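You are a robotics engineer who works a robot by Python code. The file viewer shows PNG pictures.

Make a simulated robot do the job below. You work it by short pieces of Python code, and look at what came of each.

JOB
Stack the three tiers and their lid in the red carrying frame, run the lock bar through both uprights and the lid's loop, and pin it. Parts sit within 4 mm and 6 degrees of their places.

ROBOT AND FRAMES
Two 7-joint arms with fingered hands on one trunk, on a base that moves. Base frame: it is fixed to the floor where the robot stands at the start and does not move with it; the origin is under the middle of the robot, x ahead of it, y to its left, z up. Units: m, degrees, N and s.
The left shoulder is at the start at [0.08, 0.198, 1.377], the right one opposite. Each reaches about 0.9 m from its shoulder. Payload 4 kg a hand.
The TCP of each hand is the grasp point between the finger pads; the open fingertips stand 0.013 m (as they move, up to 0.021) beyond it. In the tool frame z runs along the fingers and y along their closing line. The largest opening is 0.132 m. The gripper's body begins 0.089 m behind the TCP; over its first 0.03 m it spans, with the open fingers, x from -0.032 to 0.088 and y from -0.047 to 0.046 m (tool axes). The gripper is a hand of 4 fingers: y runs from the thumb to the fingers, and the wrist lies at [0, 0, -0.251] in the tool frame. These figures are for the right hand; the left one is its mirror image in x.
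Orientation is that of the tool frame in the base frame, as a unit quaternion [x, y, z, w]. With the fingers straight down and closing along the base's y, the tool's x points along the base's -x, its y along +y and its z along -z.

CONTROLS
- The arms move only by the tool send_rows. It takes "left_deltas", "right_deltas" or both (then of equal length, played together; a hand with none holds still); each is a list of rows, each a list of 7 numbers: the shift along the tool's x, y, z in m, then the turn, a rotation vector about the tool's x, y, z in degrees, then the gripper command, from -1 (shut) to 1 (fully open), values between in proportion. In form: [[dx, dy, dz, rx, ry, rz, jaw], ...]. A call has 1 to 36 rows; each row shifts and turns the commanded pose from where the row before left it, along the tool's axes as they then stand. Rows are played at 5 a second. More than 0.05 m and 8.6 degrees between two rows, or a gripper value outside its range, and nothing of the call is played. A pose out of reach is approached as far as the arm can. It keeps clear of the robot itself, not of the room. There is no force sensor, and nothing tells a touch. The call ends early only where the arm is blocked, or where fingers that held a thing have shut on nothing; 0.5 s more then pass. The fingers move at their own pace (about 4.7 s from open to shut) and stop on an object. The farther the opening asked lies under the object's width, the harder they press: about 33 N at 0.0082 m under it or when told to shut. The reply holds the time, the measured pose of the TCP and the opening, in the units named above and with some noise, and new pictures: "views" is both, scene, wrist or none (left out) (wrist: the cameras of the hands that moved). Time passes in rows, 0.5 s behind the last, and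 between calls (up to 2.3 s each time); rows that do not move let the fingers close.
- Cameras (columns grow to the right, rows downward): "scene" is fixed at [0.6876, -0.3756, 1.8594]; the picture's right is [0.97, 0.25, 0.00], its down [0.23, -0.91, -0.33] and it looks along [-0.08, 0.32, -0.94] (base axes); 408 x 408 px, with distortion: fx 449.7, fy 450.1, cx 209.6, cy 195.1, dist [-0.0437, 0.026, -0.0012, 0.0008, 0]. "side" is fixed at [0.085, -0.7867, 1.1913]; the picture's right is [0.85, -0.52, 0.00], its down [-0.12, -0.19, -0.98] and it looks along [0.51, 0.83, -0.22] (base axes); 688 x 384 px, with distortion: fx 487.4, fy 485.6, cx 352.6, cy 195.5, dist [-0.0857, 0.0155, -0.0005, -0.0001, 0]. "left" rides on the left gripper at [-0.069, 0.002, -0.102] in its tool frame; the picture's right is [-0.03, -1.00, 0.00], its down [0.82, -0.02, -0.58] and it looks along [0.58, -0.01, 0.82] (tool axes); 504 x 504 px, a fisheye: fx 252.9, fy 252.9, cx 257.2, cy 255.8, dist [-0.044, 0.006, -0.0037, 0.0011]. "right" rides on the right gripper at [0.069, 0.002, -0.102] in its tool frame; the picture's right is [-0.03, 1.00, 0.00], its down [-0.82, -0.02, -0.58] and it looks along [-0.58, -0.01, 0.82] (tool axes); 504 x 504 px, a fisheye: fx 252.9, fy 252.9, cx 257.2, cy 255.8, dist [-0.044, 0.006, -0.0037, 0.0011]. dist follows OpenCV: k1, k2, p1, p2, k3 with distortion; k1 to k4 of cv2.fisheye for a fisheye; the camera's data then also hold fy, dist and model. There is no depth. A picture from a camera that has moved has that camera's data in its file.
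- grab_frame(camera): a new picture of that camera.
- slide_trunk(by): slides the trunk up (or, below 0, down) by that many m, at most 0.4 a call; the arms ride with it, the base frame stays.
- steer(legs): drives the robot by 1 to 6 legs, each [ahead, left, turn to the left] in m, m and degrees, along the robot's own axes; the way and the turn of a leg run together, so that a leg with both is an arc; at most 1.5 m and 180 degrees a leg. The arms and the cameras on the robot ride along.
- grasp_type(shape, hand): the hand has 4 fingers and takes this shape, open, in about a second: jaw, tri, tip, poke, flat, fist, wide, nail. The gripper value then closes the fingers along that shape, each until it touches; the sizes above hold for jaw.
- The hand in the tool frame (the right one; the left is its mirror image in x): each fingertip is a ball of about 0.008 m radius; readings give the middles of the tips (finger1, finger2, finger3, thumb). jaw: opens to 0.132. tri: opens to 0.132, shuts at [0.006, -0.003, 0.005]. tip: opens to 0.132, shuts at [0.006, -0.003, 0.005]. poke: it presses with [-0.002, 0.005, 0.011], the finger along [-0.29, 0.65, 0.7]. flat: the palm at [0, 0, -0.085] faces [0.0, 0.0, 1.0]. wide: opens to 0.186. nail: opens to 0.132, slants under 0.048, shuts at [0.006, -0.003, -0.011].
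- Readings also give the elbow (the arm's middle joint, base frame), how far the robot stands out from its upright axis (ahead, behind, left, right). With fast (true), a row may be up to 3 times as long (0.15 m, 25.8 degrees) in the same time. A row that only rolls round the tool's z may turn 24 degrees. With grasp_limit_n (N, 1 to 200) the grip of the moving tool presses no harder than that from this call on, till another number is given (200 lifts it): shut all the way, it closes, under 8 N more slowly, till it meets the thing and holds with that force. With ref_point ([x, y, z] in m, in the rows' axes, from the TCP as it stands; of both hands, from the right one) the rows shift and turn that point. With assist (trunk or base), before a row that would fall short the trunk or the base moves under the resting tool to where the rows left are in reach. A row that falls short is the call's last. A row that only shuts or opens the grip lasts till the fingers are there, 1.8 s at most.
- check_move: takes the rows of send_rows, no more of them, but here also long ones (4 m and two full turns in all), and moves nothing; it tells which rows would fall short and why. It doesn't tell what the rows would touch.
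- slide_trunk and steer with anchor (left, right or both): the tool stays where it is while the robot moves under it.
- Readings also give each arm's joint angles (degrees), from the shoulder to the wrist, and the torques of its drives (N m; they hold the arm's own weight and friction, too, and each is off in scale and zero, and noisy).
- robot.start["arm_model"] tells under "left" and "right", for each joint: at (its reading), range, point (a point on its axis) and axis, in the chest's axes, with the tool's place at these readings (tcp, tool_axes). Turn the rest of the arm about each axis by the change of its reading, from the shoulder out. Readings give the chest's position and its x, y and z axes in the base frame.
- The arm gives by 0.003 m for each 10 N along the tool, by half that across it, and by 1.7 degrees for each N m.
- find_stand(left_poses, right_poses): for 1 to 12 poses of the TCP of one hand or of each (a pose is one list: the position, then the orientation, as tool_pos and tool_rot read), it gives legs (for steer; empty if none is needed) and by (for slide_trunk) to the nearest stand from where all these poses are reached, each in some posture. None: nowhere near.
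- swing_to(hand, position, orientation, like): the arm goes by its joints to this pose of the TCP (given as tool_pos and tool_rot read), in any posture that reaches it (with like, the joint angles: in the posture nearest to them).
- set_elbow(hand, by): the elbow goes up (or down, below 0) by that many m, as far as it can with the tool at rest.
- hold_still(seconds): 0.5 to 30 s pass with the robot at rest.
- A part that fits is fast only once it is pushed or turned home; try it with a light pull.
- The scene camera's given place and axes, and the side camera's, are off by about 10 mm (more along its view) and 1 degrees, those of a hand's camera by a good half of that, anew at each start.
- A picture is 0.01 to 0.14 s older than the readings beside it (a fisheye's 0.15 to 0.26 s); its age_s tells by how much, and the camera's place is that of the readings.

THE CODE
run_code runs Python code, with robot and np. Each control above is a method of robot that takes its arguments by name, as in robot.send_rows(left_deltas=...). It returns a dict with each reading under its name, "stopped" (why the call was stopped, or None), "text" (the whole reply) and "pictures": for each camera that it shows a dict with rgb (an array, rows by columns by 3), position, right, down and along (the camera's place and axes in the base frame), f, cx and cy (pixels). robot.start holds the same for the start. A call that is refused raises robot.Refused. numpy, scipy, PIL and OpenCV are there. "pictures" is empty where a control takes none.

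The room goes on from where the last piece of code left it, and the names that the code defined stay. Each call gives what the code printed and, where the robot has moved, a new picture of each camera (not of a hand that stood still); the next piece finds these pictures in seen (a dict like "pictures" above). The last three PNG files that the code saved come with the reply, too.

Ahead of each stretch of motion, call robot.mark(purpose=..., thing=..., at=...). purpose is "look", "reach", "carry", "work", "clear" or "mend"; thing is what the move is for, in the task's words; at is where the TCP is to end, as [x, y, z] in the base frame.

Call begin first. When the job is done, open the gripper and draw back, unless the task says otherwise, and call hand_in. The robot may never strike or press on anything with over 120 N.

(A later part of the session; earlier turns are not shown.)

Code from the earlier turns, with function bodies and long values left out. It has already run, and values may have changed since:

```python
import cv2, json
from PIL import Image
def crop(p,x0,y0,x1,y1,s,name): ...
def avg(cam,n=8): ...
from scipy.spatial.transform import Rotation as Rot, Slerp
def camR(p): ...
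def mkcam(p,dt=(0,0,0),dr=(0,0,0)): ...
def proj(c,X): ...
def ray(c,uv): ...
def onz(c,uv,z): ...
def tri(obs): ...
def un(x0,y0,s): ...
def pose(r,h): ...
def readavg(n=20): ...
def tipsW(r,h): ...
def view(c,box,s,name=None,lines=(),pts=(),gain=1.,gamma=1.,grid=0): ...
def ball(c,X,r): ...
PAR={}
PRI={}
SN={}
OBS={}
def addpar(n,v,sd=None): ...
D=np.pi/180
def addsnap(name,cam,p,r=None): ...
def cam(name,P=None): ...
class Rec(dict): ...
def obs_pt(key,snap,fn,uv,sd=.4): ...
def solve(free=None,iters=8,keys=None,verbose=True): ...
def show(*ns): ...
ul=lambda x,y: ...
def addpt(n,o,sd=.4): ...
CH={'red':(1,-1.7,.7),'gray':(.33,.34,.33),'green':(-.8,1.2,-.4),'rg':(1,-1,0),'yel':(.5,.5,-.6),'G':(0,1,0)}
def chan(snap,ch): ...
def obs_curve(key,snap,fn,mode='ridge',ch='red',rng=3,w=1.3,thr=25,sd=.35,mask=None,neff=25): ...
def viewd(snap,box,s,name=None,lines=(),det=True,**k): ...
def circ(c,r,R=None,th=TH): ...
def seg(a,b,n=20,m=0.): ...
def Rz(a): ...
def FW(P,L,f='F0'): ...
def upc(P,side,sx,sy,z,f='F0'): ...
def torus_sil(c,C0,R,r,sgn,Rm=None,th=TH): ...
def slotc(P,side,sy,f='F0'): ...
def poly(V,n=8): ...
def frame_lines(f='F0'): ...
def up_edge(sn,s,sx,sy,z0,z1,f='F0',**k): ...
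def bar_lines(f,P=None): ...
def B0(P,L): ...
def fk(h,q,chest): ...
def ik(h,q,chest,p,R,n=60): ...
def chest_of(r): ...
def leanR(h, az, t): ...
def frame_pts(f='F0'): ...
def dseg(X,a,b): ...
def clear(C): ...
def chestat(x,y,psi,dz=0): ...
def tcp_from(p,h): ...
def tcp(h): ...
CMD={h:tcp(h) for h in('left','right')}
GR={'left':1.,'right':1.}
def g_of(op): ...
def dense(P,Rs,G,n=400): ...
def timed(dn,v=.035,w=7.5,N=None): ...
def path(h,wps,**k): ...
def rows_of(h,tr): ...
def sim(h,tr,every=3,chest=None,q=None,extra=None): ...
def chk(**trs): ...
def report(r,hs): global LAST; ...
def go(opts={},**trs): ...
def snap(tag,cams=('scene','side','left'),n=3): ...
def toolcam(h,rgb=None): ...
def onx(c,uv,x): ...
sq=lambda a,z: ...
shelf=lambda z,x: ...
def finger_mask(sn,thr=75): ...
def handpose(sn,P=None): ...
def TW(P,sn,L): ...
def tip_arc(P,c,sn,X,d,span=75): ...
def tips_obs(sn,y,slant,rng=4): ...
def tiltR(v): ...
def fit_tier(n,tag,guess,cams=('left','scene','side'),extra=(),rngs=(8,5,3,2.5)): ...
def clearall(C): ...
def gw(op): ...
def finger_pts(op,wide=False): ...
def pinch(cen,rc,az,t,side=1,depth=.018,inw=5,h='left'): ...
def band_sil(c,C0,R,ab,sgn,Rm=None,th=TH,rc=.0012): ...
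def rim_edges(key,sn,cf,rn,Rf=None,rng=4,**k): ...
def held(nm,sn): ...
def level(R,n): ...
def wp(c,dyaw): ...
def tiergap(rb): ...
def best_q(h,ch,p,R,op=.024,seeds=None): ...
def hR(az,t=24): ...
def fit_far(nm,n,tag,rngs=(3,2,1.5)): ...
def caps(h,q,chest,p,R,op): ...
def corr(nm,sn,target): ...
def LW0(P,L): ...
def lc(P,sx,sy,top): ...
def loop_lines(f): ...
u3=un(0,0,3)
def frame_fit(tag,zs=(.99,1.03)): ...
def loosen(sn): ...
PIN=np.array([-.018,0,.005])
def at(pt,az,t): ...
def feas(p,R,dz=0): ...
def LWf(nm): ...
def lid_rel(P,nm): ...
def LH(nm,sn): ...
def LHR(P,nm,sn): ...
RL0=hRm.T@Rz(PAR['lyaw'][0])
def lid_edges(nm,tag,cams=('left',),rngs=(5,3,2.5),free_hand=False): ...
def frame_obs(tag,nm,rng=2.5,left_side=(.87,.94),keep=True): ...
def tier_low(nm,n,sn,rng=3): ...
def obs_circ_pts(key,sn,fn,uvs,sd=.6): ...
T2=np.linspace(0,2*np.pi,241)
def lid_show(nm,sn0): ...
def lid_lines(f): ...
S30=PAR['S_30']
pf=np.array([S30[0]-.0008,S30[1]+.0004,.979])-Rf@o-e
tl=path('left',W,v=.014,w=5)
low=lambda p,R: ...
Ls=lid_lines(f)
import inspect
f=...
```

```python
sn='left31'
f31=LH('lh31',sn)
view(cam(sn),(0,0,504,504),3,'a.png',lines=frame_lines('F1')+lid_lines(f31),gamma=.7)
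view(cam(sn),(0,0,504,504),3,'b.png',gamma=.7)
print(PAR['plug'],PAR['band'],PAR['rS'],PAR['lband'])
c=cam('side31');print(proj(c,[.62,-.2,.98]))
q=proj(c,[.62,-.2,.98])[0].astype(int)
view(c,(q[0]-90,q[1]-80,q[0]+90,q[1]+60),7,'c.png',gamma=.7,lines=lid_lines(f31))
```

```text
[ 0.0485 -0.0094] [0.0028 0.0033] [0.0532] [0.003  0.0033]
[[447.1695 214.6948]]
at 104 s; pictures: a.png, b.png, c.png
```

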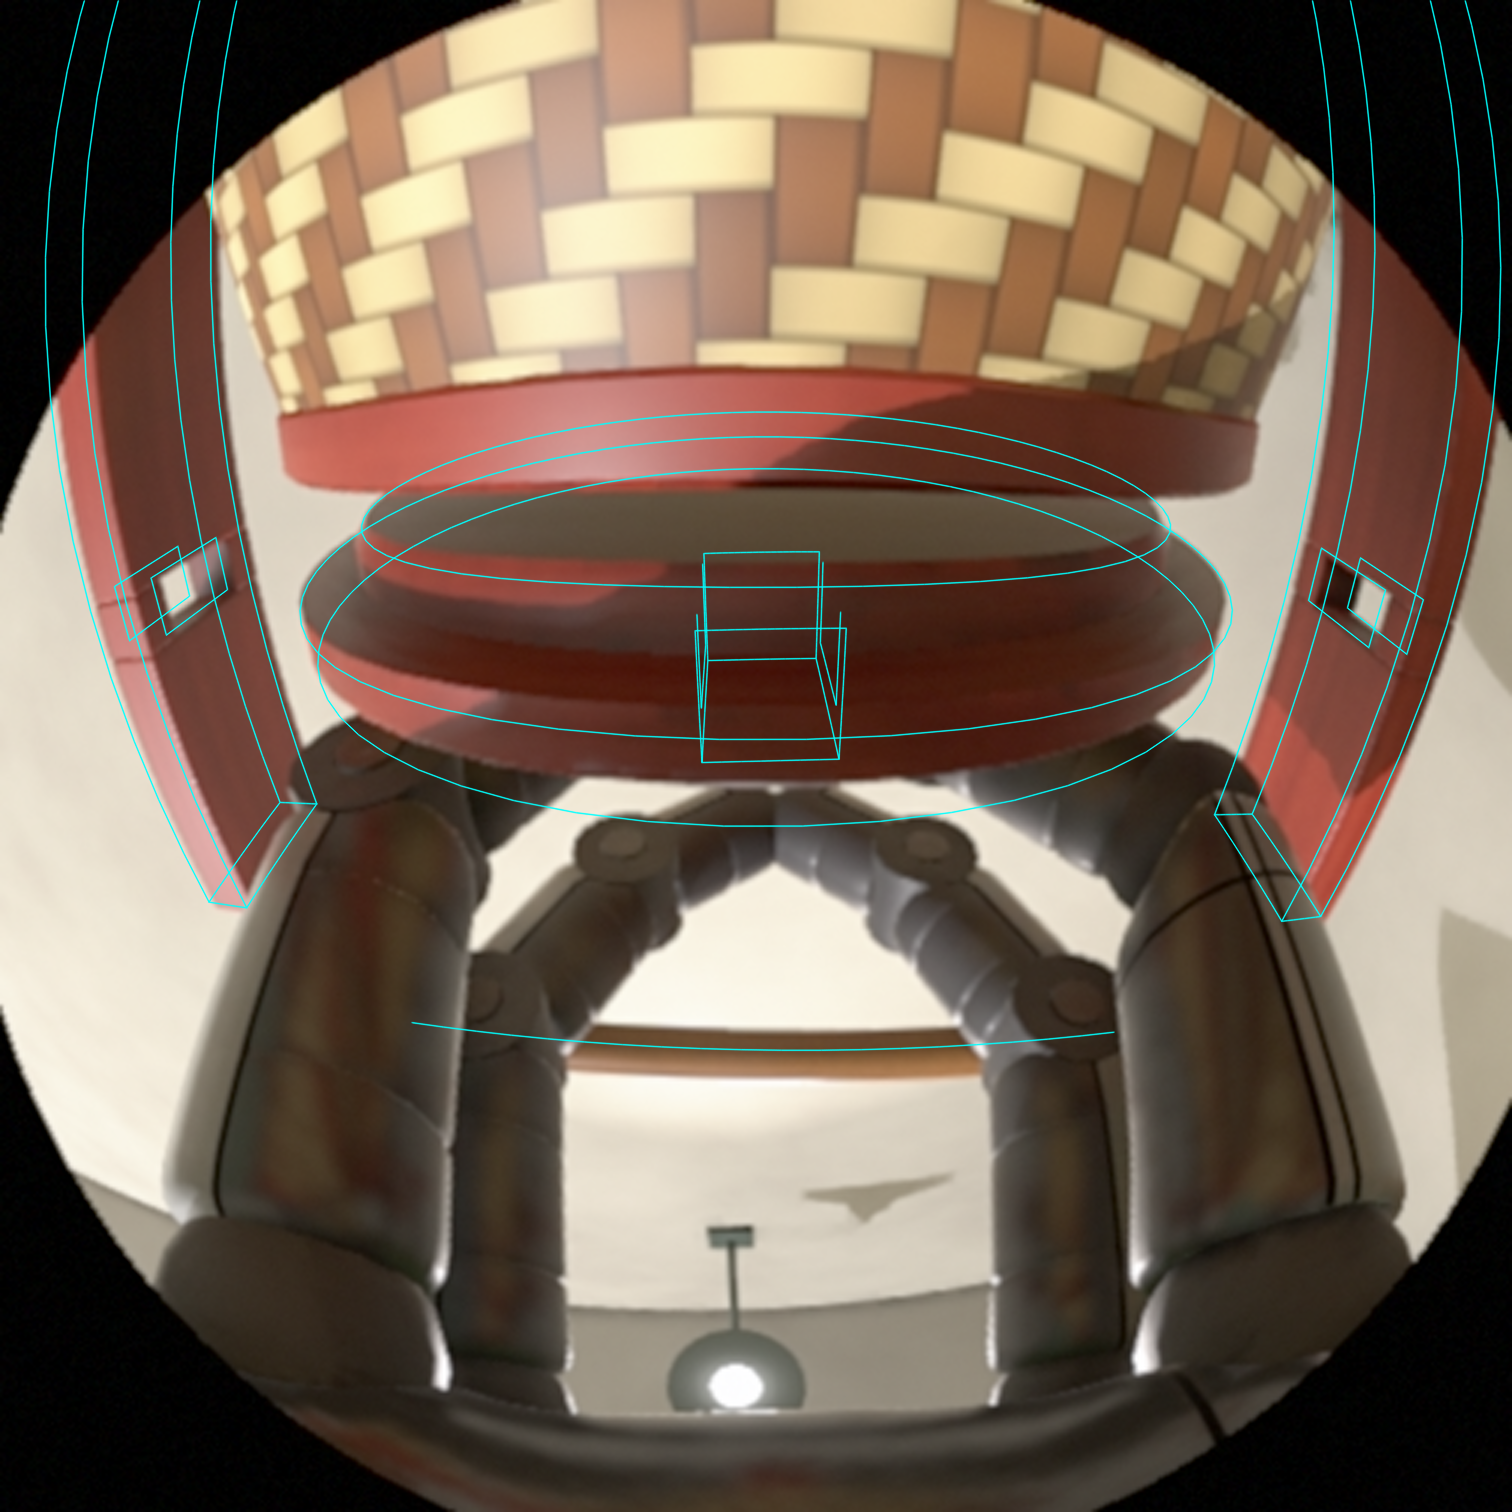

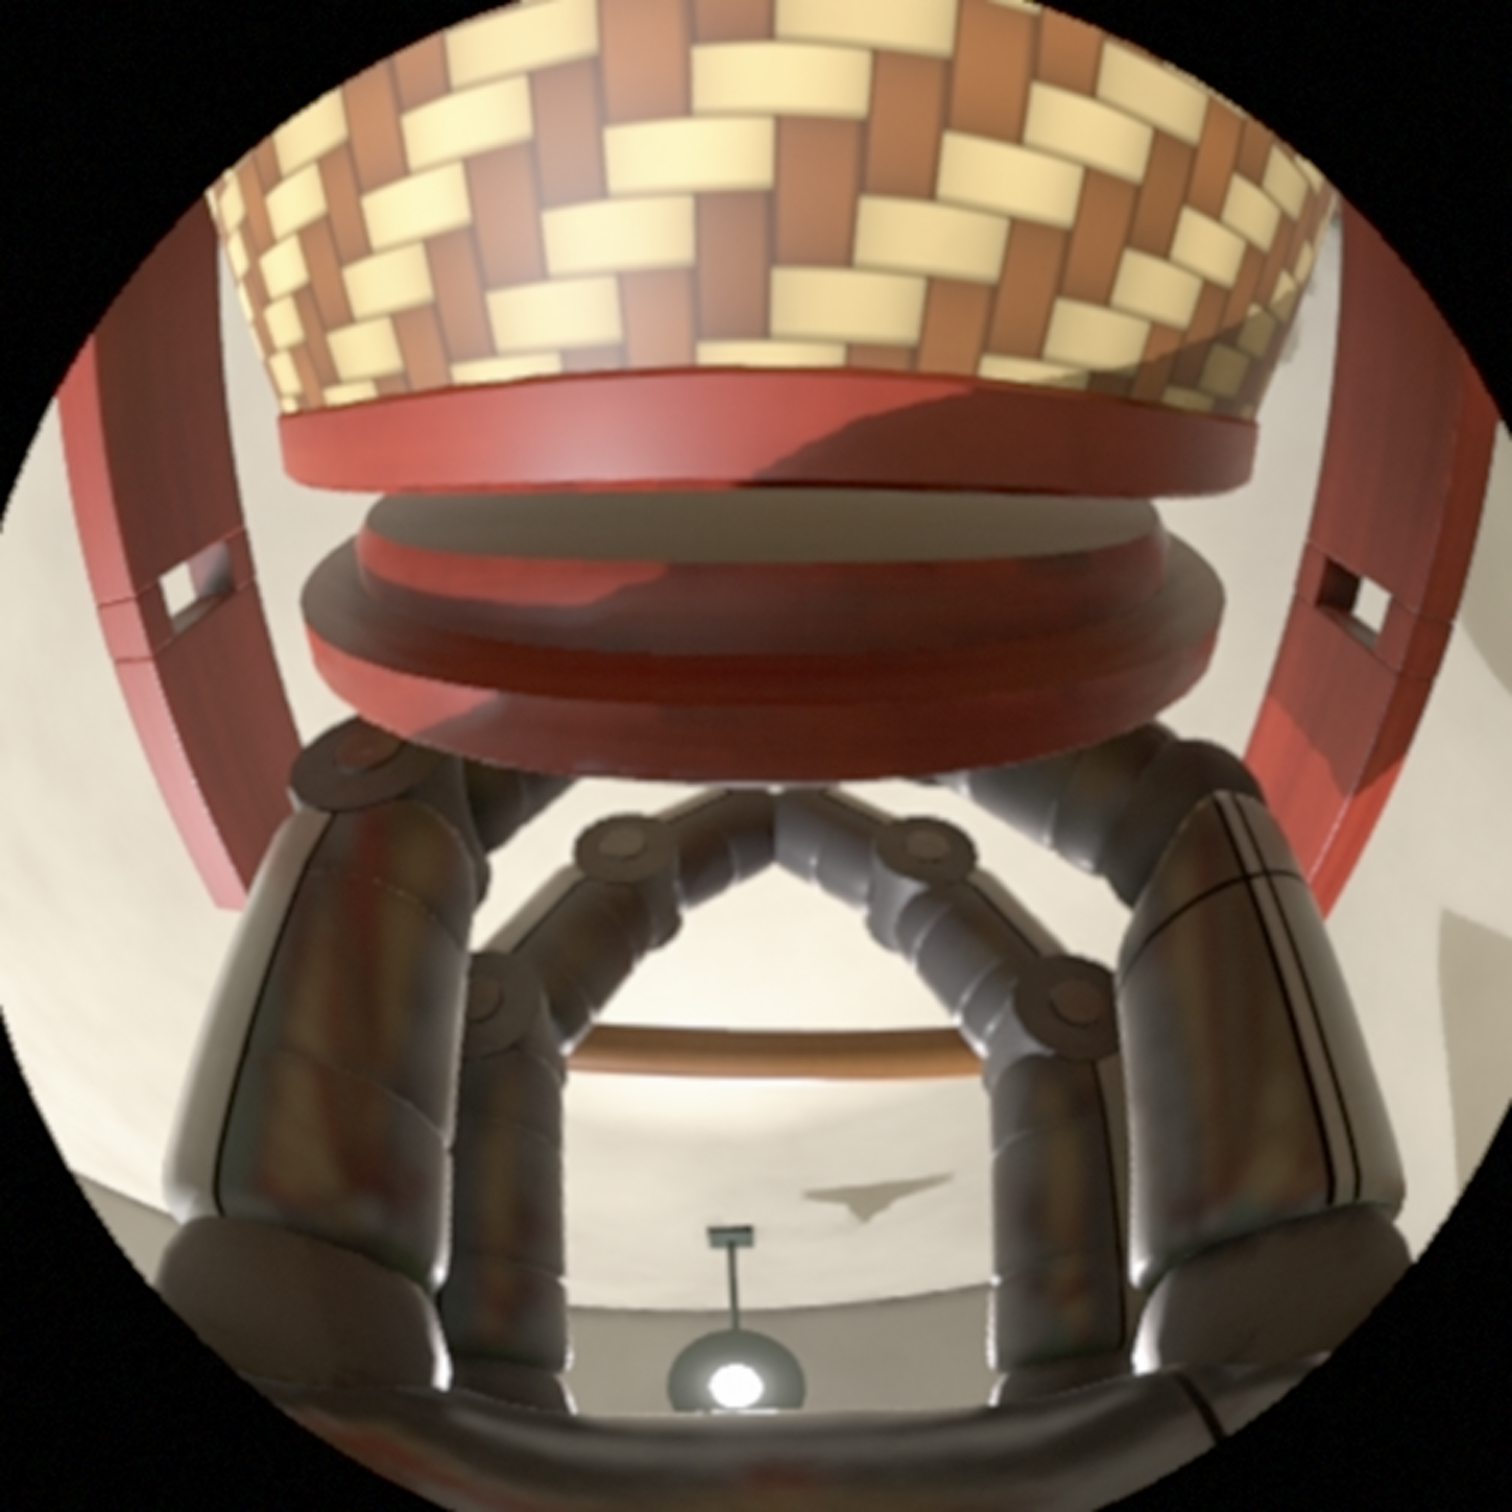

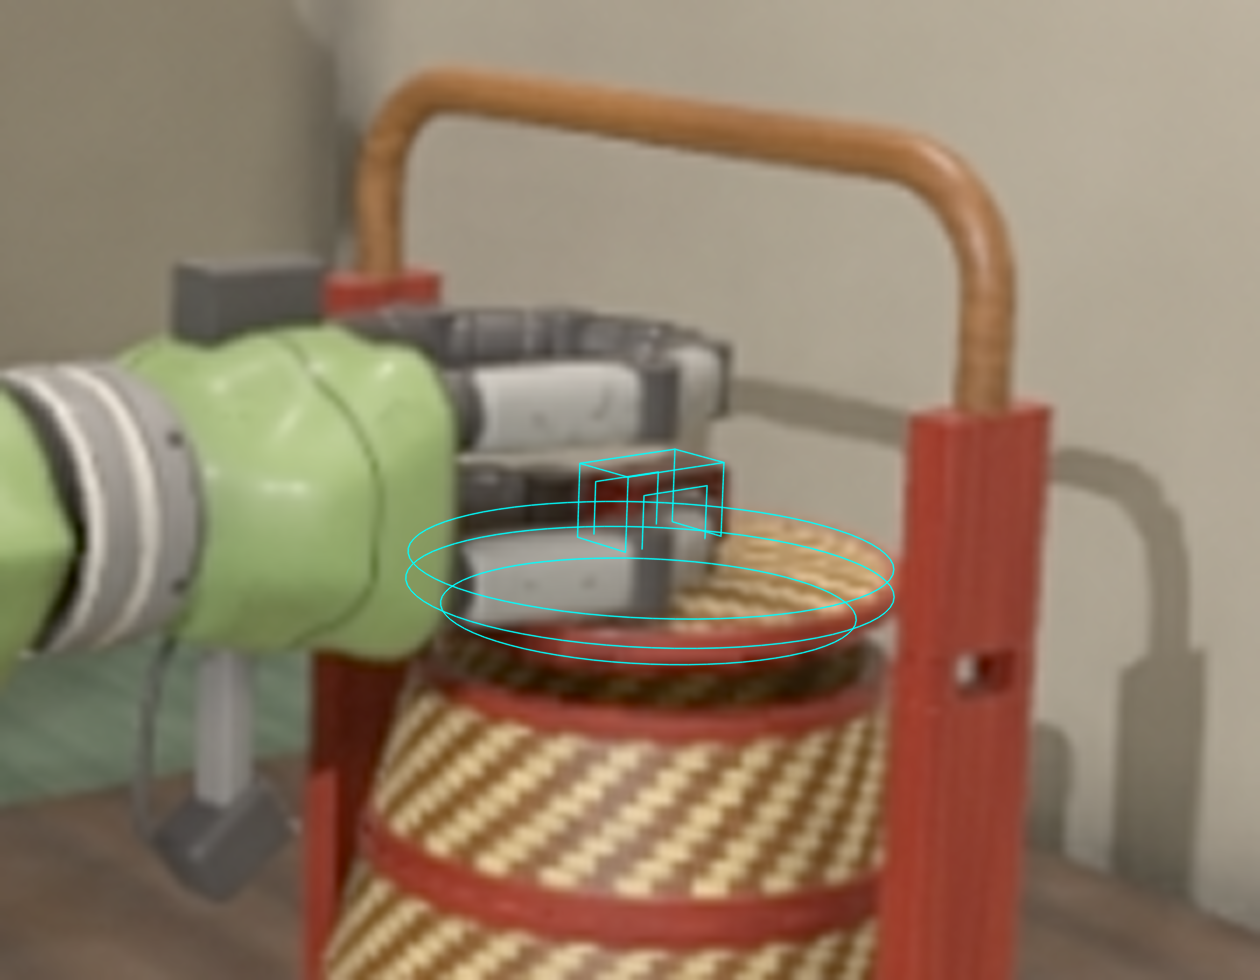

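```python
sn='left31';loosen(sn)
fm=finger_mask(sn)
def near_arc(C0,half,n=60,sn=sn):
    v=cam(sn)['t']-C0;az=np.arctan2(v[1],v[0]);return np.linspace(az-half*D,az+half*D,n)
for rg in(4,2.5,2):
    k=dict(rng=rg,thr=12,f='F1')
    up_edge(sn,-1,-1,-1,.955,1.025,**k);up_edge(sn,-1,1,1,.92,1.015,**k);up_edge(sn,1,-1,1,.955,1.025,**k);up_edge(sn,1,1,-1,.92,1.015,**k)
    thS=near_arc(PAR['S_30'][:3],50)
    obs_curve('rimlowS_'+sn,sn,lambda P,c:circ(P['S_30'][:3]+[0,0,-.0033],.0558,tiltR(P['S_30'][3:]),thS),mode='edge',rng=rg,thr=20,sd=1,neff=10)
    obs_curve('rimtopS_'+sn,sn,lambda P,c:circ(P['S_30'][:3]+[0,0,.0033],.0558,tiltR(P['S_30'][3:]),thS),mode='edge',rng=rg,thr=20,sd=1,neff=10)
    solve(free=['n_'+sn],verbose=True)
print(handpose(sn)[0]-CMD['left'][0],Rot.from_matrix(handpose(sn)[1]@CMD['left'][1].T).as_rotvec()/D)
S=PAR['S_30']
viewd(sn,(0,0,504,504),3,'a.png',lines=frame_lines('F1')+[circ(S[:3]+[0,0,z],.0558,tiltR(S[3:])) for z in(-.0033,.0033)],gamma=.7)
```

```text
Traceback (most recent call last):
  File "code69", line 14, in <lambda>
    obs_circ_pts('plug30','left30',lambda P,c:f(P,circ([0,0,P['plug'][1]],P['plug'][0],th=T2)),[u(*q) for q in[(590,292),(380,311),(240,355),(181,410),(260,451),(420,464),(590,466),(800,462),(950,441),(986,405),(915,338),(780,305)]])
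                                              ~^^^^^^^^^^^^^^^^^^^^^^^^^^^^^^^^^^^^^^^^^^^^^^^
  File "code13", line 6, in tcp_from
    R=camR(p)@MR[h].T; return p['position']-R@MT[h],R
      ~~~~^^^
  File "code2", line 8, in camR
    R=np.array([p['right'],p['down'],p['along']]).T
                ~^^^^^^^^^
  File "code6", line 25, in __getitem__
    def __getitem__(s,k): s.used.add(k); return super().__getitem__(k)
                                                ~~~~~~~~~~~~~~~~~~~^^^
KeyError: 'right'
at 104 s; pictures: none, as the robot has not moved
```

```python
f=LH('lh30','left30')
def K(*tags): return [k for k in OBS if any(k.endswith(str(t)) for t in tags)]
sn='left31'
def rimS_obs(sn,nm,rg,half=50):
    v=cam(sn)['t']-PAR[nm][:3];az=np.arctan2(v[1],v[0]);th=np.linspace(az-half*D,az+half*D,60)
    for key,z in(('low',-.0033),('top',.0033)):
        obs_curve(f'rim{key}S_'+sn,sn,lambda P,c,z=z:circ(P[nm][:3]+[0,0,z],.056,tiltR(P[nm][3:]),th),mode='edge',rng=rg,thr=20,sd=1,neff=10)
for rg in(4,2.5,2):
    k=dict(rng=rg,thr=12,f='F1')
    up_edge(sn,-1,-1,-1,.955,1.025,**k);up_edge(sn,-1,1,1,.92,1.015,**k);up_edge(sn,1,-1,1,.955,1.025,**k);up_edge(sn,1,1,-1,.92,1.015,**k)
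    rimS_obs(sn,'S_30',rg*2)
    solve(free=['n_'+sn],keys=K(31),verbose=True)
print(handpose(sn)[0]-CMD['left'][0],Rot.from_matrix(handpose(sn)[1]@CMD['left'][1].T).as_rotvec()/D)
S=PAR['S_30']
viewd(sn,(0,0,504,504),3,'a.png',lines=frame_lines('F1')+[circ(S[:3]+[0,0,z],.056,tiltR(S[3:])) for z in(-.0033,.0033)],gamma=.7)
```

```text
iters 3 rms 0.4000000000000001 worst [('rimtopS_left31', 0.8), ('up-111_left31', 0.4), ('rimlowS_left31', 0.4), ('up-1-1-1_left31', 0.3), ('up1-11_left31', 0.3), ('up11-1_left31', 0.2)]
iters 2 rms 0.3166666666666667 worst [('rimtopS_left31', 0.5), ('up-111_left31', 0.4), ('up1-11_left31', 0.3), ('rimlowS_left31', 0.3), ('up-1-1-1_left31', 0.2), ('up11-1_left31', 0.2)]
iters 1 rms 0.3166666666666667 worst [('rimtopS_left31', 0.5), ('up-111_left31', 0.4), ('up1-11_left31', 0.3), ('rimlowS_left31', 0.3), ('up-1-1-1_left31', 0.2), ('up11-1_left31', 0.2)]
[ 0.0002 -0.0021  0.0005] [-0.5746  0.0241 -0.1539]
at 104 s; pictures: a.png
```

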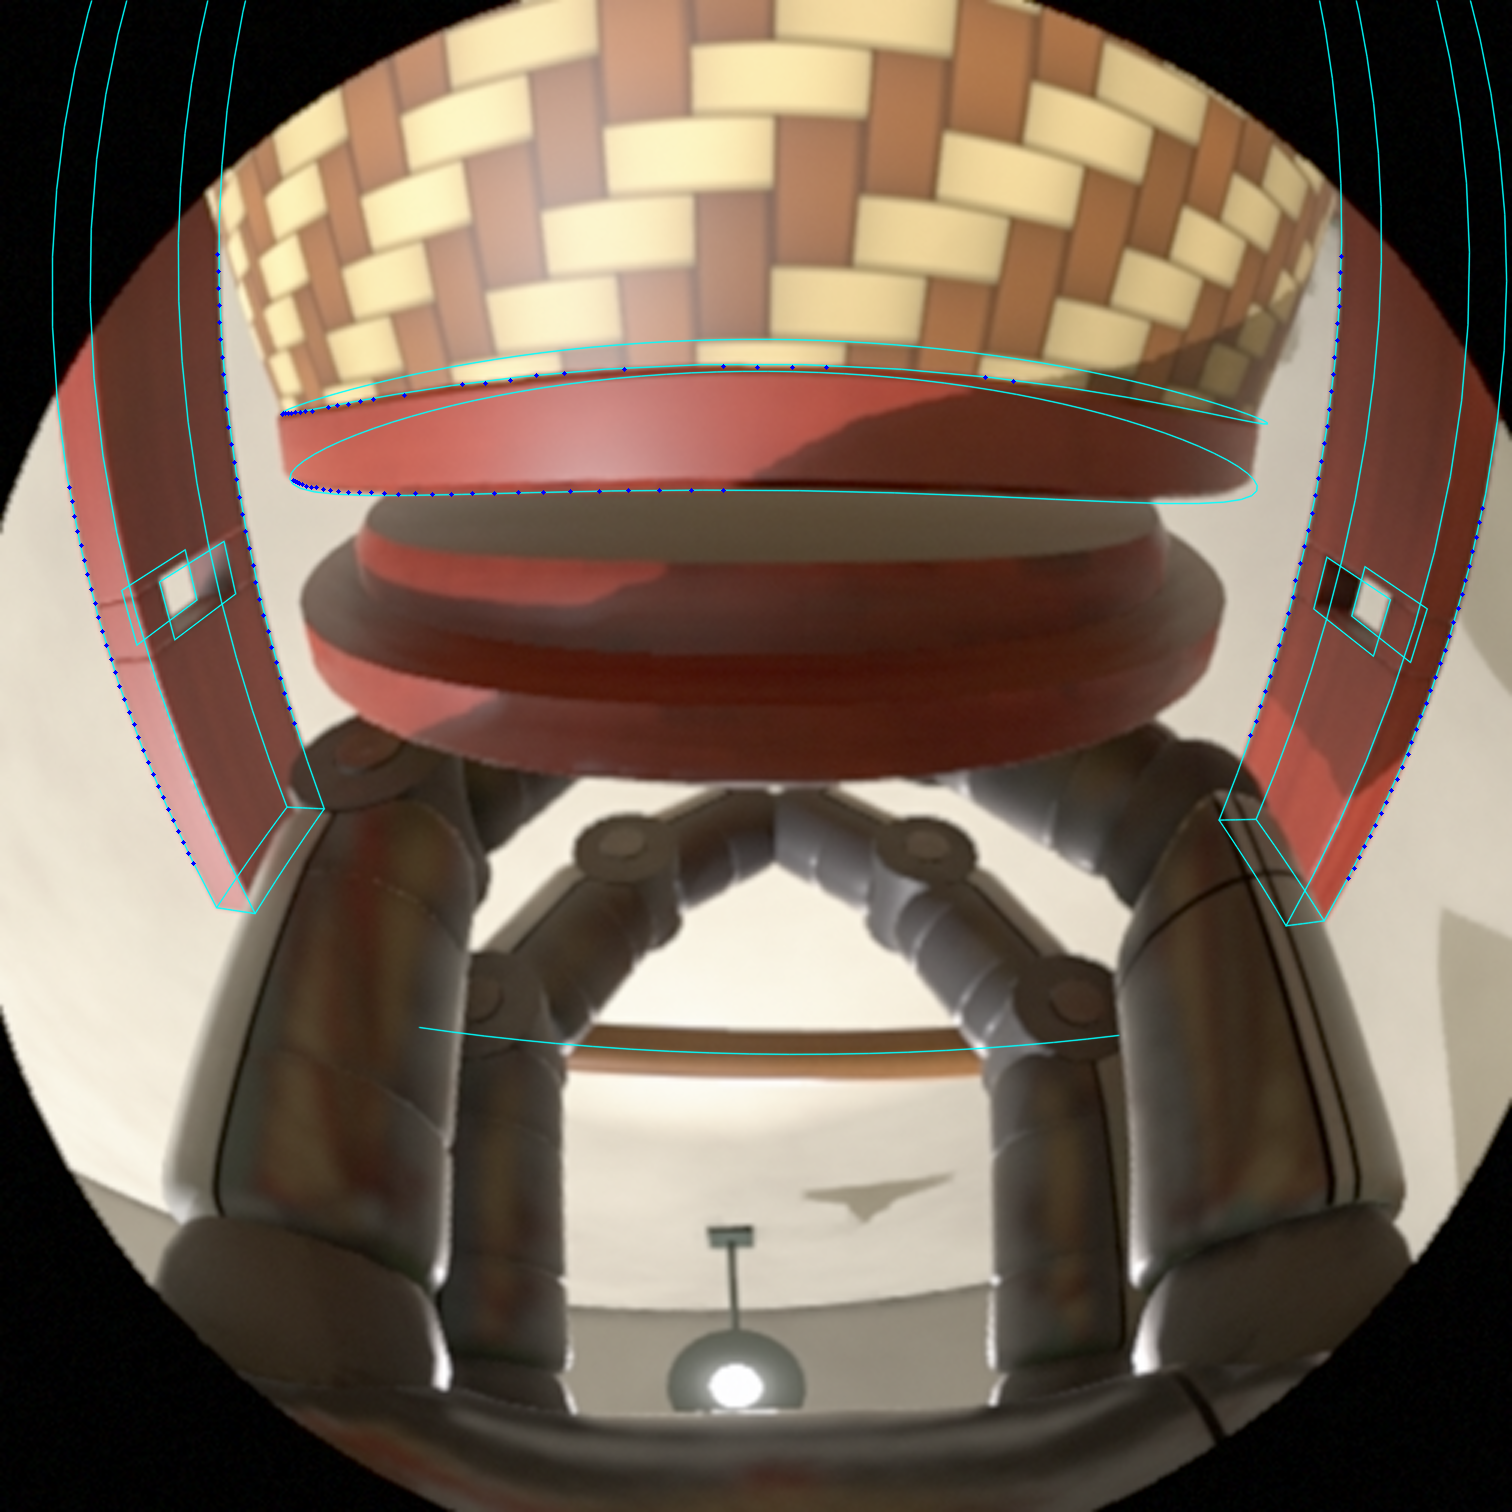

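```python
sn='left31'
addpar('S_31',PAR['S_30'],[.001,.001,.0005,.004,.004])
addpar('Sro',[.056,.0033],[.0004,.0002]);addpar('lro',[.0569,.0565,.0033],[.0003,.0003,.0002]);PRI['plug']=(PAR['plug'].copy(),np.array([.0005,.0005]))
for k in('rimlowS_left31','rimtopS_left31'): OBS.pop(k,None)
U=lambda L:[u3(*q) for q in L]
obs_circ_pts('Slow_left31',sn,lambda P,c:circ(P['S_31'][:3]-[0,0,P['Sro'][1]],P['Sro'][0],tiltR(P['S_31'][3:]),np.linspace(125*D,238*D,200)),U([(330,405),(430,387),(600,371),(765,365),(930,373),(1100,392),(1200,412)]),sd=.7)
obs_circ_pts('Stop_left31',sn,lambda P,c:circ(P['S_31'][:3]+[0,0,P['Sro'][1]],P['Sro'][0]-.0003,tiltR(P['S_31'][3:]),np.linspace(125*D,238*D,200)),U([(330,490),(430,491),(600,489),(765,488),(930,491),(1100,496),(1200,496)]),sd=.7)
def sil_seg(C0,r,Rm,c,s,z0,z1):
    v=Rm.T@(c['t']-C0);d=np.hypot(*v[:2]);a=np.arctan2(v[1],v[0])+s*np.arccos(r/d)
    return C0+seg([r*np.cos(a),r*np.sin(a),z0],[r*np.cos(a),r*np.sin(a),z1],8)@Rm.T
obs_circ_pts('plug31',sn,lambda P,c:f31(P,circ([0,0,P['plug'][1]],P['plug'][0],th=T2)),U([(765,562),(560,558),(420,545),(367,522),(383,497),(960,561),(1110,548),(1160,524),(1148,500)]),sd=.7)
obs_circ_pts('band31',sn,lambda P,c:f31(P,circ([0,0,-P['lro'][2]],P['lro'][0],th=T2)),U([(765,706),(560,694),(400,667),(301,603),(330,560),(1000,692),(1150,657),(1225,600),(1195,555)]),sd=.7)
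obs_circ_pts('bandtop31',sn,lambda P,c:f31(P,circ([0,0,P['lro'][2]],P['lro'][1],th=T2)),U([(765,782),(620,777),(900,776),(340,706),(1180,705)]),sd=.7)
PRI['lh31']=(PAR['lh30'].copy(),np.array([.005,.005,.005,.05,.05,.05]))
FR=['n_left31','S_31','lh31','Sro','lro','plug']
solve(free=FR,keys=K(31))
for rg in(3,2):
    for s in(-1,1):
        obs_curve(f'Ssil{s}_left31',sn,lambda P,c,s=s:sil_seg(P['S_31'][:3],P['Sro'][0],tiltR(P['S_31'][3:]),c,s,-.002,.002),mode='edge',ch='G',rng=rg,thr=15,neff=3)
    obs_curve('lid_scene31','scene31',lambda P,c:f31(P,circ([0,0,0],P['rlid'][0],th=np.linspace(-75*D,75*D,50))),rng=rg*.7,thr=20)
    solve(free=FR,keys=K(31))
show('S_31','Sro','lro','plug');lid_show('lh31',sn)
print(handpose(sn)[0]-CMD['left'][0],Rot.from_matrix(handpose(sn)[1]@CMD['left'][1].T).as_rotvec()/D)
S=PAR['S_31'];SL=[circ(S[:3]+[0,0,z],.056,tiltR(S[3:])) for z in(-.0033,.0033)]
viewd(sn,(0,0,504,504),3,'a.png',lines=frame_lines('F1')+SL+lid_lines(f31),gamma=.7)
c=cam('side31');q=proj(c,[.62,-.2,.98])[0].astype(int)
view(c,(q[0]-60,q[1]-40,q[0]+60,q[1]+40),10,'c.png',gamma=.7,lines=lid_lines(f31)[1:3]+SL)
c=cam('scene31');q=proj(c,[.62,-.2,.98])[0].astype(int)
B=(q[0]-45,q[1]-45,q[0]+45,q[1]+45)
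Image.fromarray(np.hstack([viewd('scene31',B,10,None,gamma=.7,lines=lid_lines(f31)[1:]),view(c,B,10,None,gamma=.7)])).save('b.png')
```

```text
iters 7 rms 0.6666666666666666 worst [('bandtop31', 2.2), ('band31', 1.3), ('plug31', 0.6), ('Slow_left31', 0.5), ('Stop_left31', 0.5), ('up1-11_left31', 0.3), ('up-1-1-1_left31', 0.2), ('up-111_left31', 0.2)]
iters 7 rms 0.6583333333333332 worst [('lid_scene31', 2.1), ('bandtop31', 1.5), ('band31', 1.4), ('plug31', 0.7), ('Stop_left31', 0.6), ('Slow_left31', 0.5), ('up1-11_left31', 0.3), ('up-1-1-1_left31', 0.2)]
iters 7 rms 0.6416666666666665 worst [('lid_scene31', 1.8), ('band31', 1.5), ('bandtop31', 1.4), ('plug31', 0.8), ('Stop_left31', 0.6), ('Slow_left31', 0.5), ('up1-11_left31', 0.3), ('up-1-1-1_left31', 0.2)]
S_31 [ 0.6235 -0.2026  0.9582 -0.0011 -0.0008] +- [0.0006 0.0002 0.0005 0.0024 0.0037]
Sro [0.0559 0.0032] +- [0.0003 0.    ]
lro [0.0563 0.0562 0.0028] +- [0.0002 0.0002 0.0001]
plug [ 0.0479 -0.0087] +- [0.0002 0.0001]
lh31 centre [ 0.623  -0.203   0.9787] normal [-0.0437  0.004   0.999 ] yaw 175.84261269056196 rel rot [ -4.4278 -40.7261   2.6762] pinch in lid [-0.0009 -0.0026  0.0153] sd [2.4728 0.2978 1.1307] n in tool [ 0.9974 -0.0046 -0.0713]
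[ 0.0002 -0.0016  0.001 ] [-0.5162  0.005  -0.4477]
at 104 s; pictures: a.png, c.png, b.png
```

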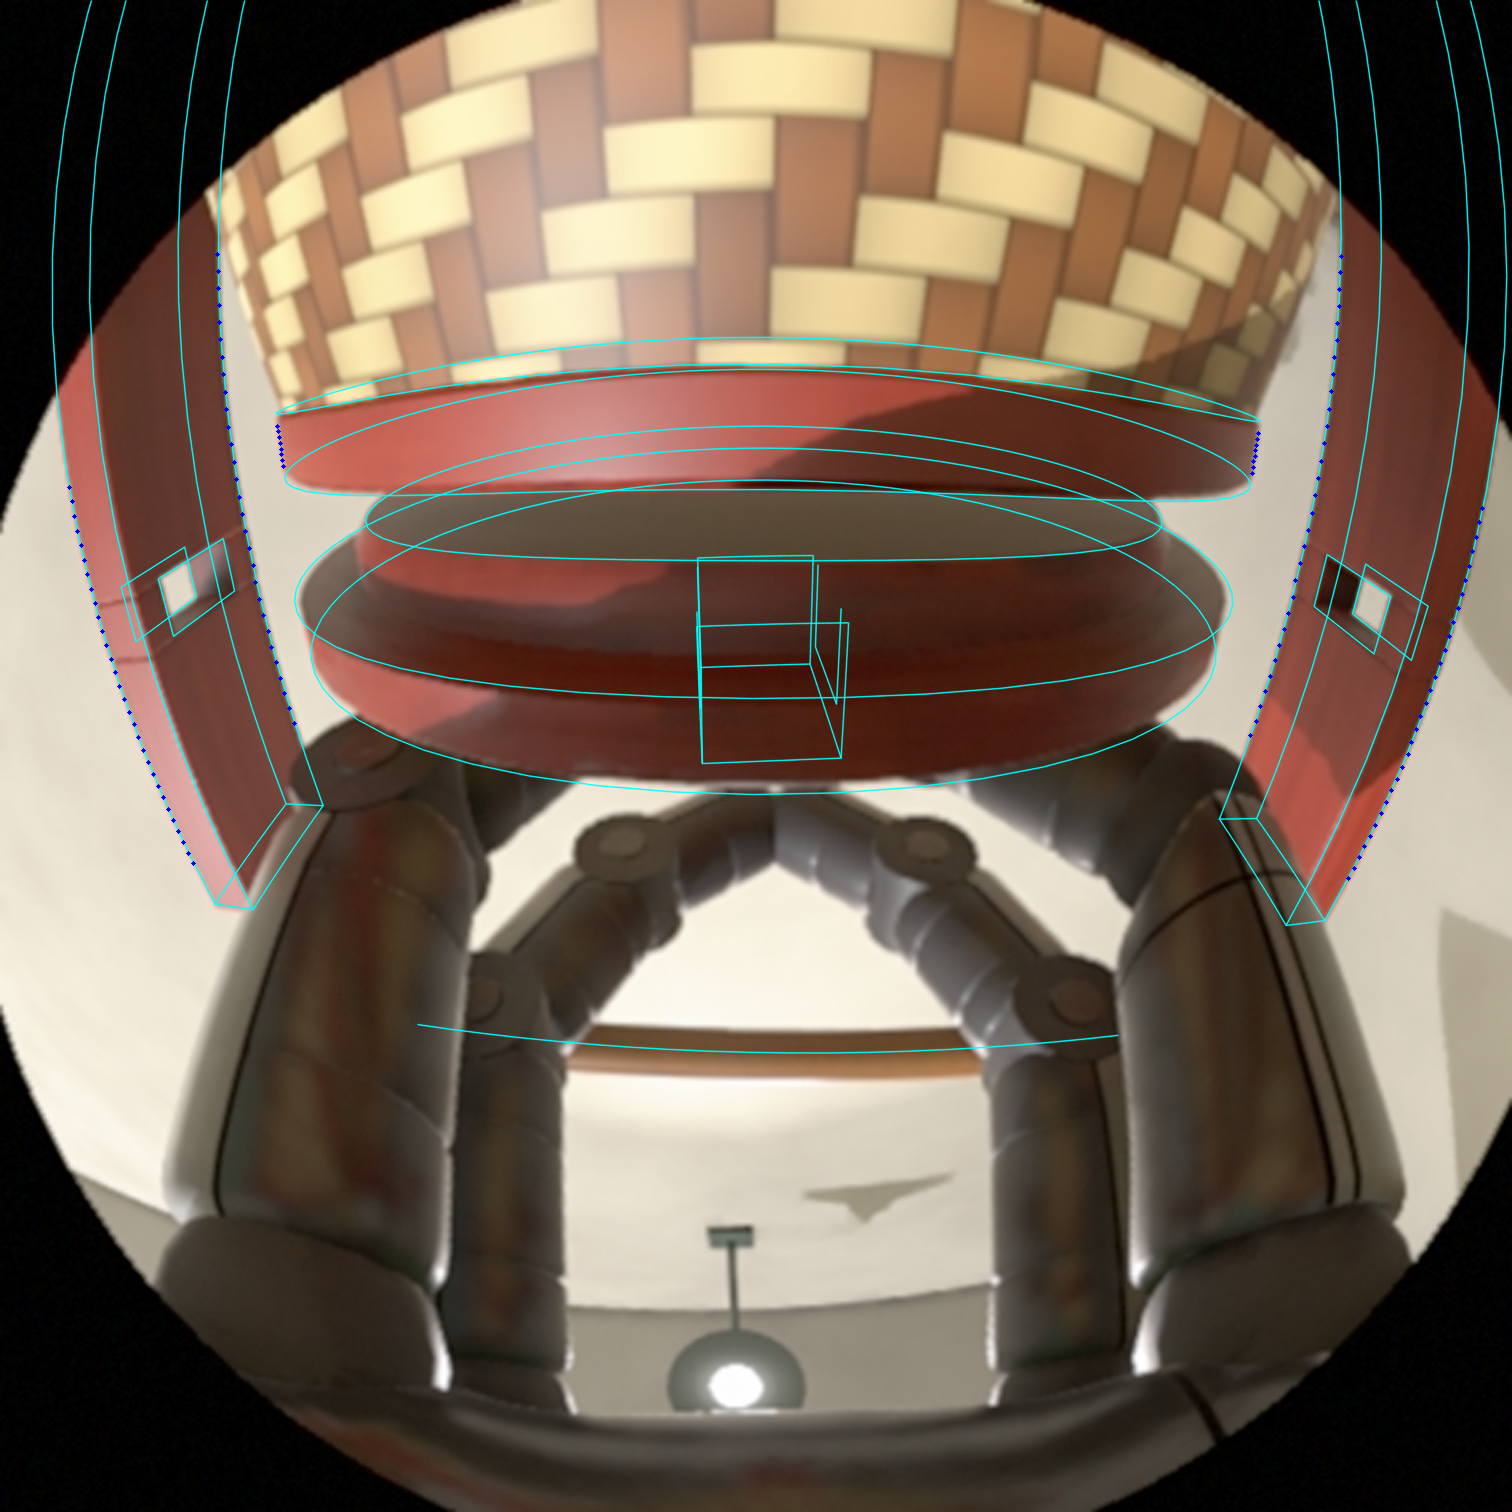

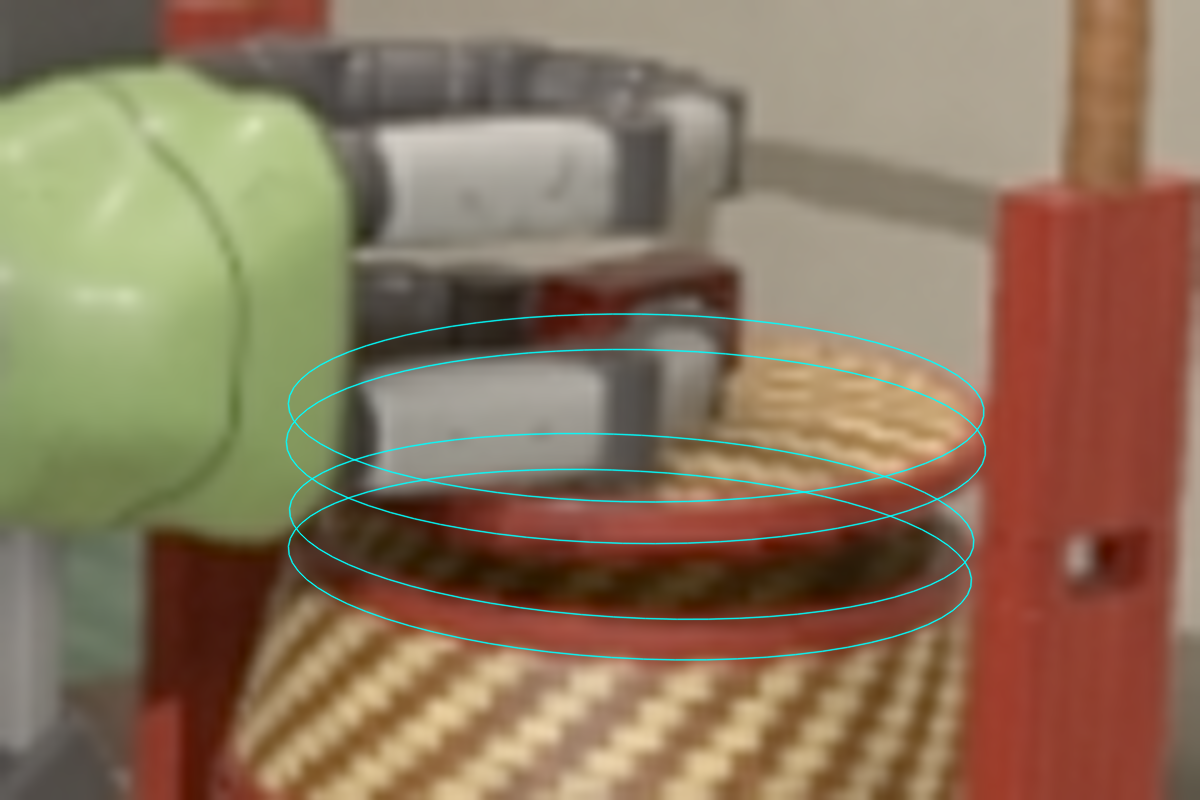

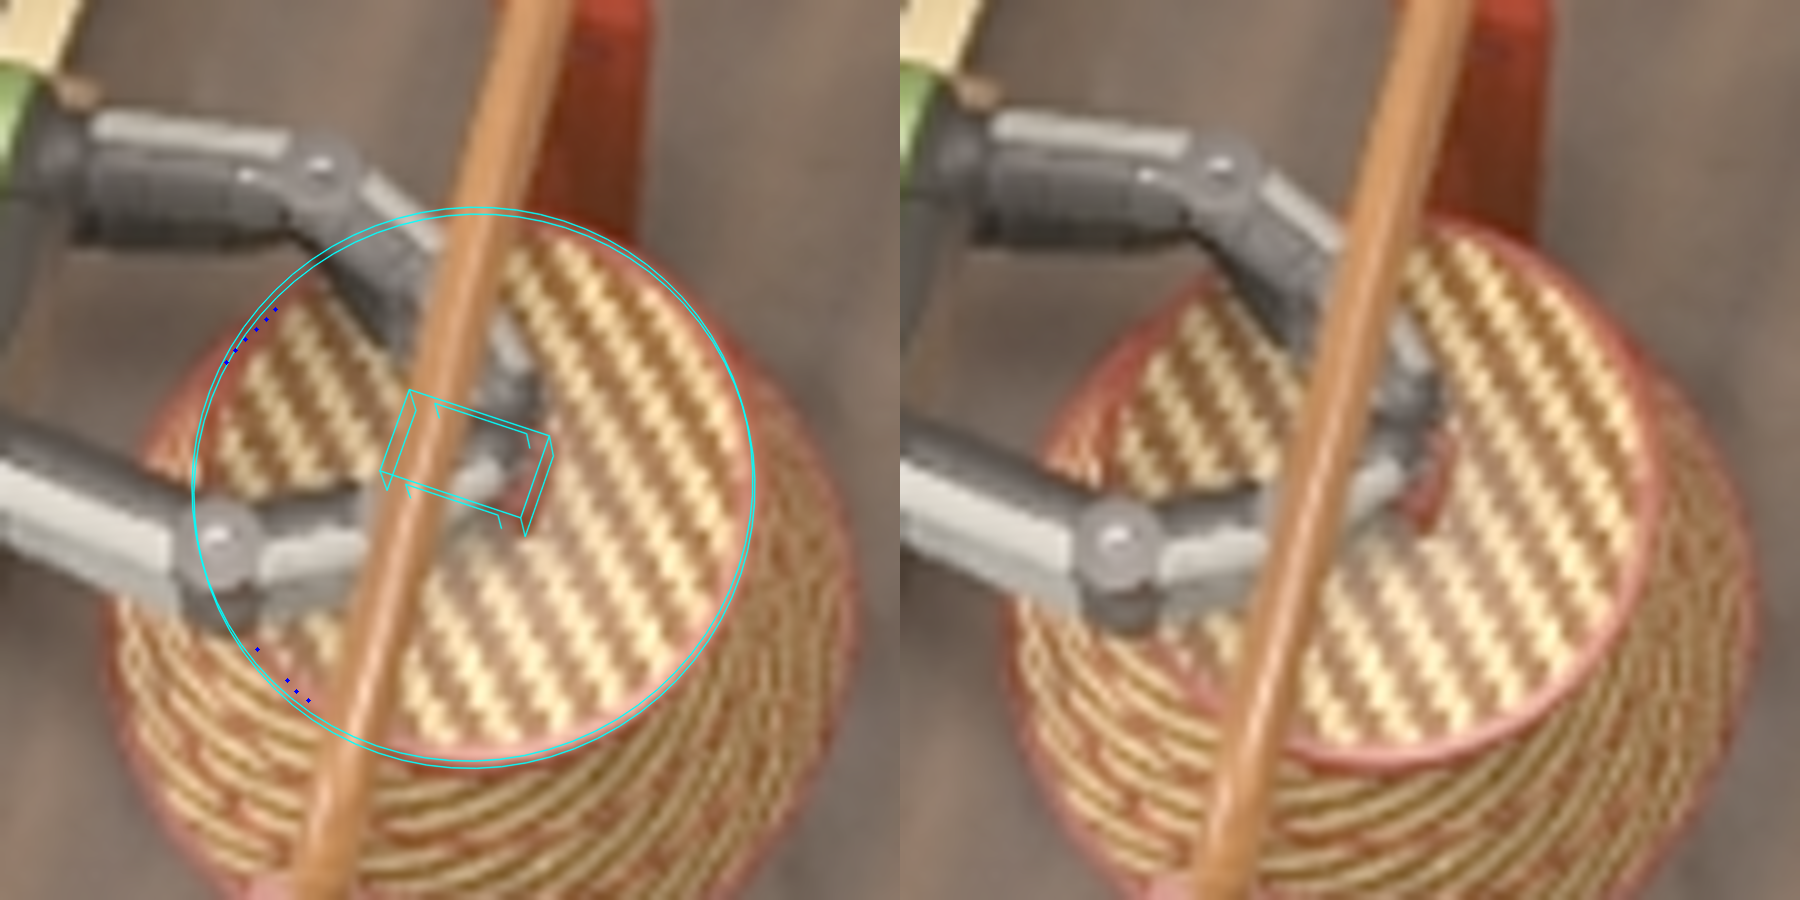

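```python
addpar('lro',[.056,.056,.0026],[.001,.001,.001]);PRI['plug']=(PAR['plug'].copy(),np.array([.001,.001]))
for rg in(3,2):
    obs_curve('lid_scene31','scene31',lambda P,c:f31(P,circ([0,0,0],P['rlid'][0],th=np.linspace(100*D,260*D,50))),rng=rg*.7,thr=20)
    solve(free=FR,keys=K(31))
show('S_31','Sro','lro','plug','rlid');lid_show('lh31',sn)
def rect(sn,C0,z,r=.06,res=.0005,Rm=np.eye(3)):
    g=np.arange(-r,r+1e-9,res);X,Y=np.meshgrid(g,-g)
    q=proj(cam(sn),np.c_[X.ravel(),Y.ravel(),np.full(X.size,z)]@Rm.T+C0)
    im=np.asarray(SN[sn]['p']['rgb'],np.float32)
    return cv2.remap(im,q[:,0].reshape(X.shape).astype(np.float32),q[:,1].reshape(X.shape).astype(np.float32),cv2.INTER_CUBIC),X,Y
def stripe(sn,C0,z,mask,Rm=np.eye(3)):
    im,X,Y=rect(sn,C0,z,Rm=Rm);g=im.mean(2);m=mask(X,Y);v=g[m]-g[m].mean();best=[]
    for a in np.arange(0,180,2.):
        for per in np.arange(.007,.018,.0005):
            best.append((abs(np.sum(v*np.exp(2j*np.pi*(X[m]*np.cos(a*D)+Y[m]*np.sin(a*D))/per))),a,per))
    _,a0,p0=max(best);best=[]
    for a in a0+np.arange(-2,2,.1):
        for per in p0+np.arange(-.0005,.0005,.00005):
            best.append((abs(np.sum(v*np.exp(2j*np.pi*(X[m]*np.cos(a*D)+Y[m]*np.sin(a*D))/per)))/len(v),a,per))
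    im=im.copy();im[~m]*=.6
    return max(best),im
b0,i0=stripe('scene0',PAR['lid0'],.006,lambda X,Y:(np.hypot(X,Y)<.048)&(np.hypot(X,Y)>.022))
b1,i1=stripe('scene31',f31(PAR,[0,0,0]),.006,lambda X,Y:(np.hypot(X,Y)<.048)&((X>.018)|((X>-.002)&(Y<-.018))))
print(b0,b1,'yaw now',PAR['lyaw'][0]/D+b1[1]-b0[1])
Image.fromarray(cv2.resize(np.clip(np.hstack([i0,i1]),0,255).astype(np.uint8),None,fx=3,fy=3)).save('b.png')
viewd(sn,(0,0,504,504),3,'a.png',lines=[f31(PAR,circ([0,0,z],r)) for r,z in[PAR['plug'],(PAR['lro'][0],-PAR['lro'][2]),(PAR['lro'][1],PAR['lro'][2])]],gamma=.7)
```

```text
iters 7 rms 0.5166666666666666 worst [('band31', 1.4), ('lid_scene31', 1.2), ('bandtop31', 0.8), ('Stop_left31', 0.6), ('plug31', 0.6), ('Slow_left31', 0.5), ('up1-11_left31', 0.3), ('up-1-1-1_left31', 0.2)]
iters 7 rms 0.5333333333333333 worst [('band31', 1.5), ('lid_scene31', 1.3), ('bandtop31', 0.8), ('Stop_left31', 0.6), ('plug31', 0.6), ('Slow_left31', 0.5), ('up1-11_left31', 0.3), ('up-1-1-1_left31', 0.2)]
S_31 [ 0.6235 -0.2026  0.958  -0.001  -0.0013] +- [0.0006 0.0002 0.0005 0.0024 0.0037]
Sro [0.0559 0.0032] +- [0.0003 0.    ]
lro [0.057  0.058  0.0024] +- [0.0003 0.0004 0.0002]
plug [ 0.0485 -0.0085] +- [0.0003 0.0002]
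rlid [0.0539] +- [0.0001]
lh31 centre [ 0.6247 -0.203   0.9783] normal [-0.0338  0.0036  0.9994] yaw 170.59809210143763 rel rot [ -9.3156 -41.1712   4.8657] pinch in lid [ 0.0011 -0.0024  0.0156] sd [1.9984 0.3045 0.9081] n in tool [ 0.9981 -0.0042 -0.0612]
(np.float64(23.7128359227707), np.float64(112.4), np.float64(0.011349999999999997)) (np.float64(24.606257528743722), np.float64(42.300000000000004), np.float64(0.011349999999999997)) yaw now -2.73425938404543
at 104 s; pictures: b.png, a.png
```

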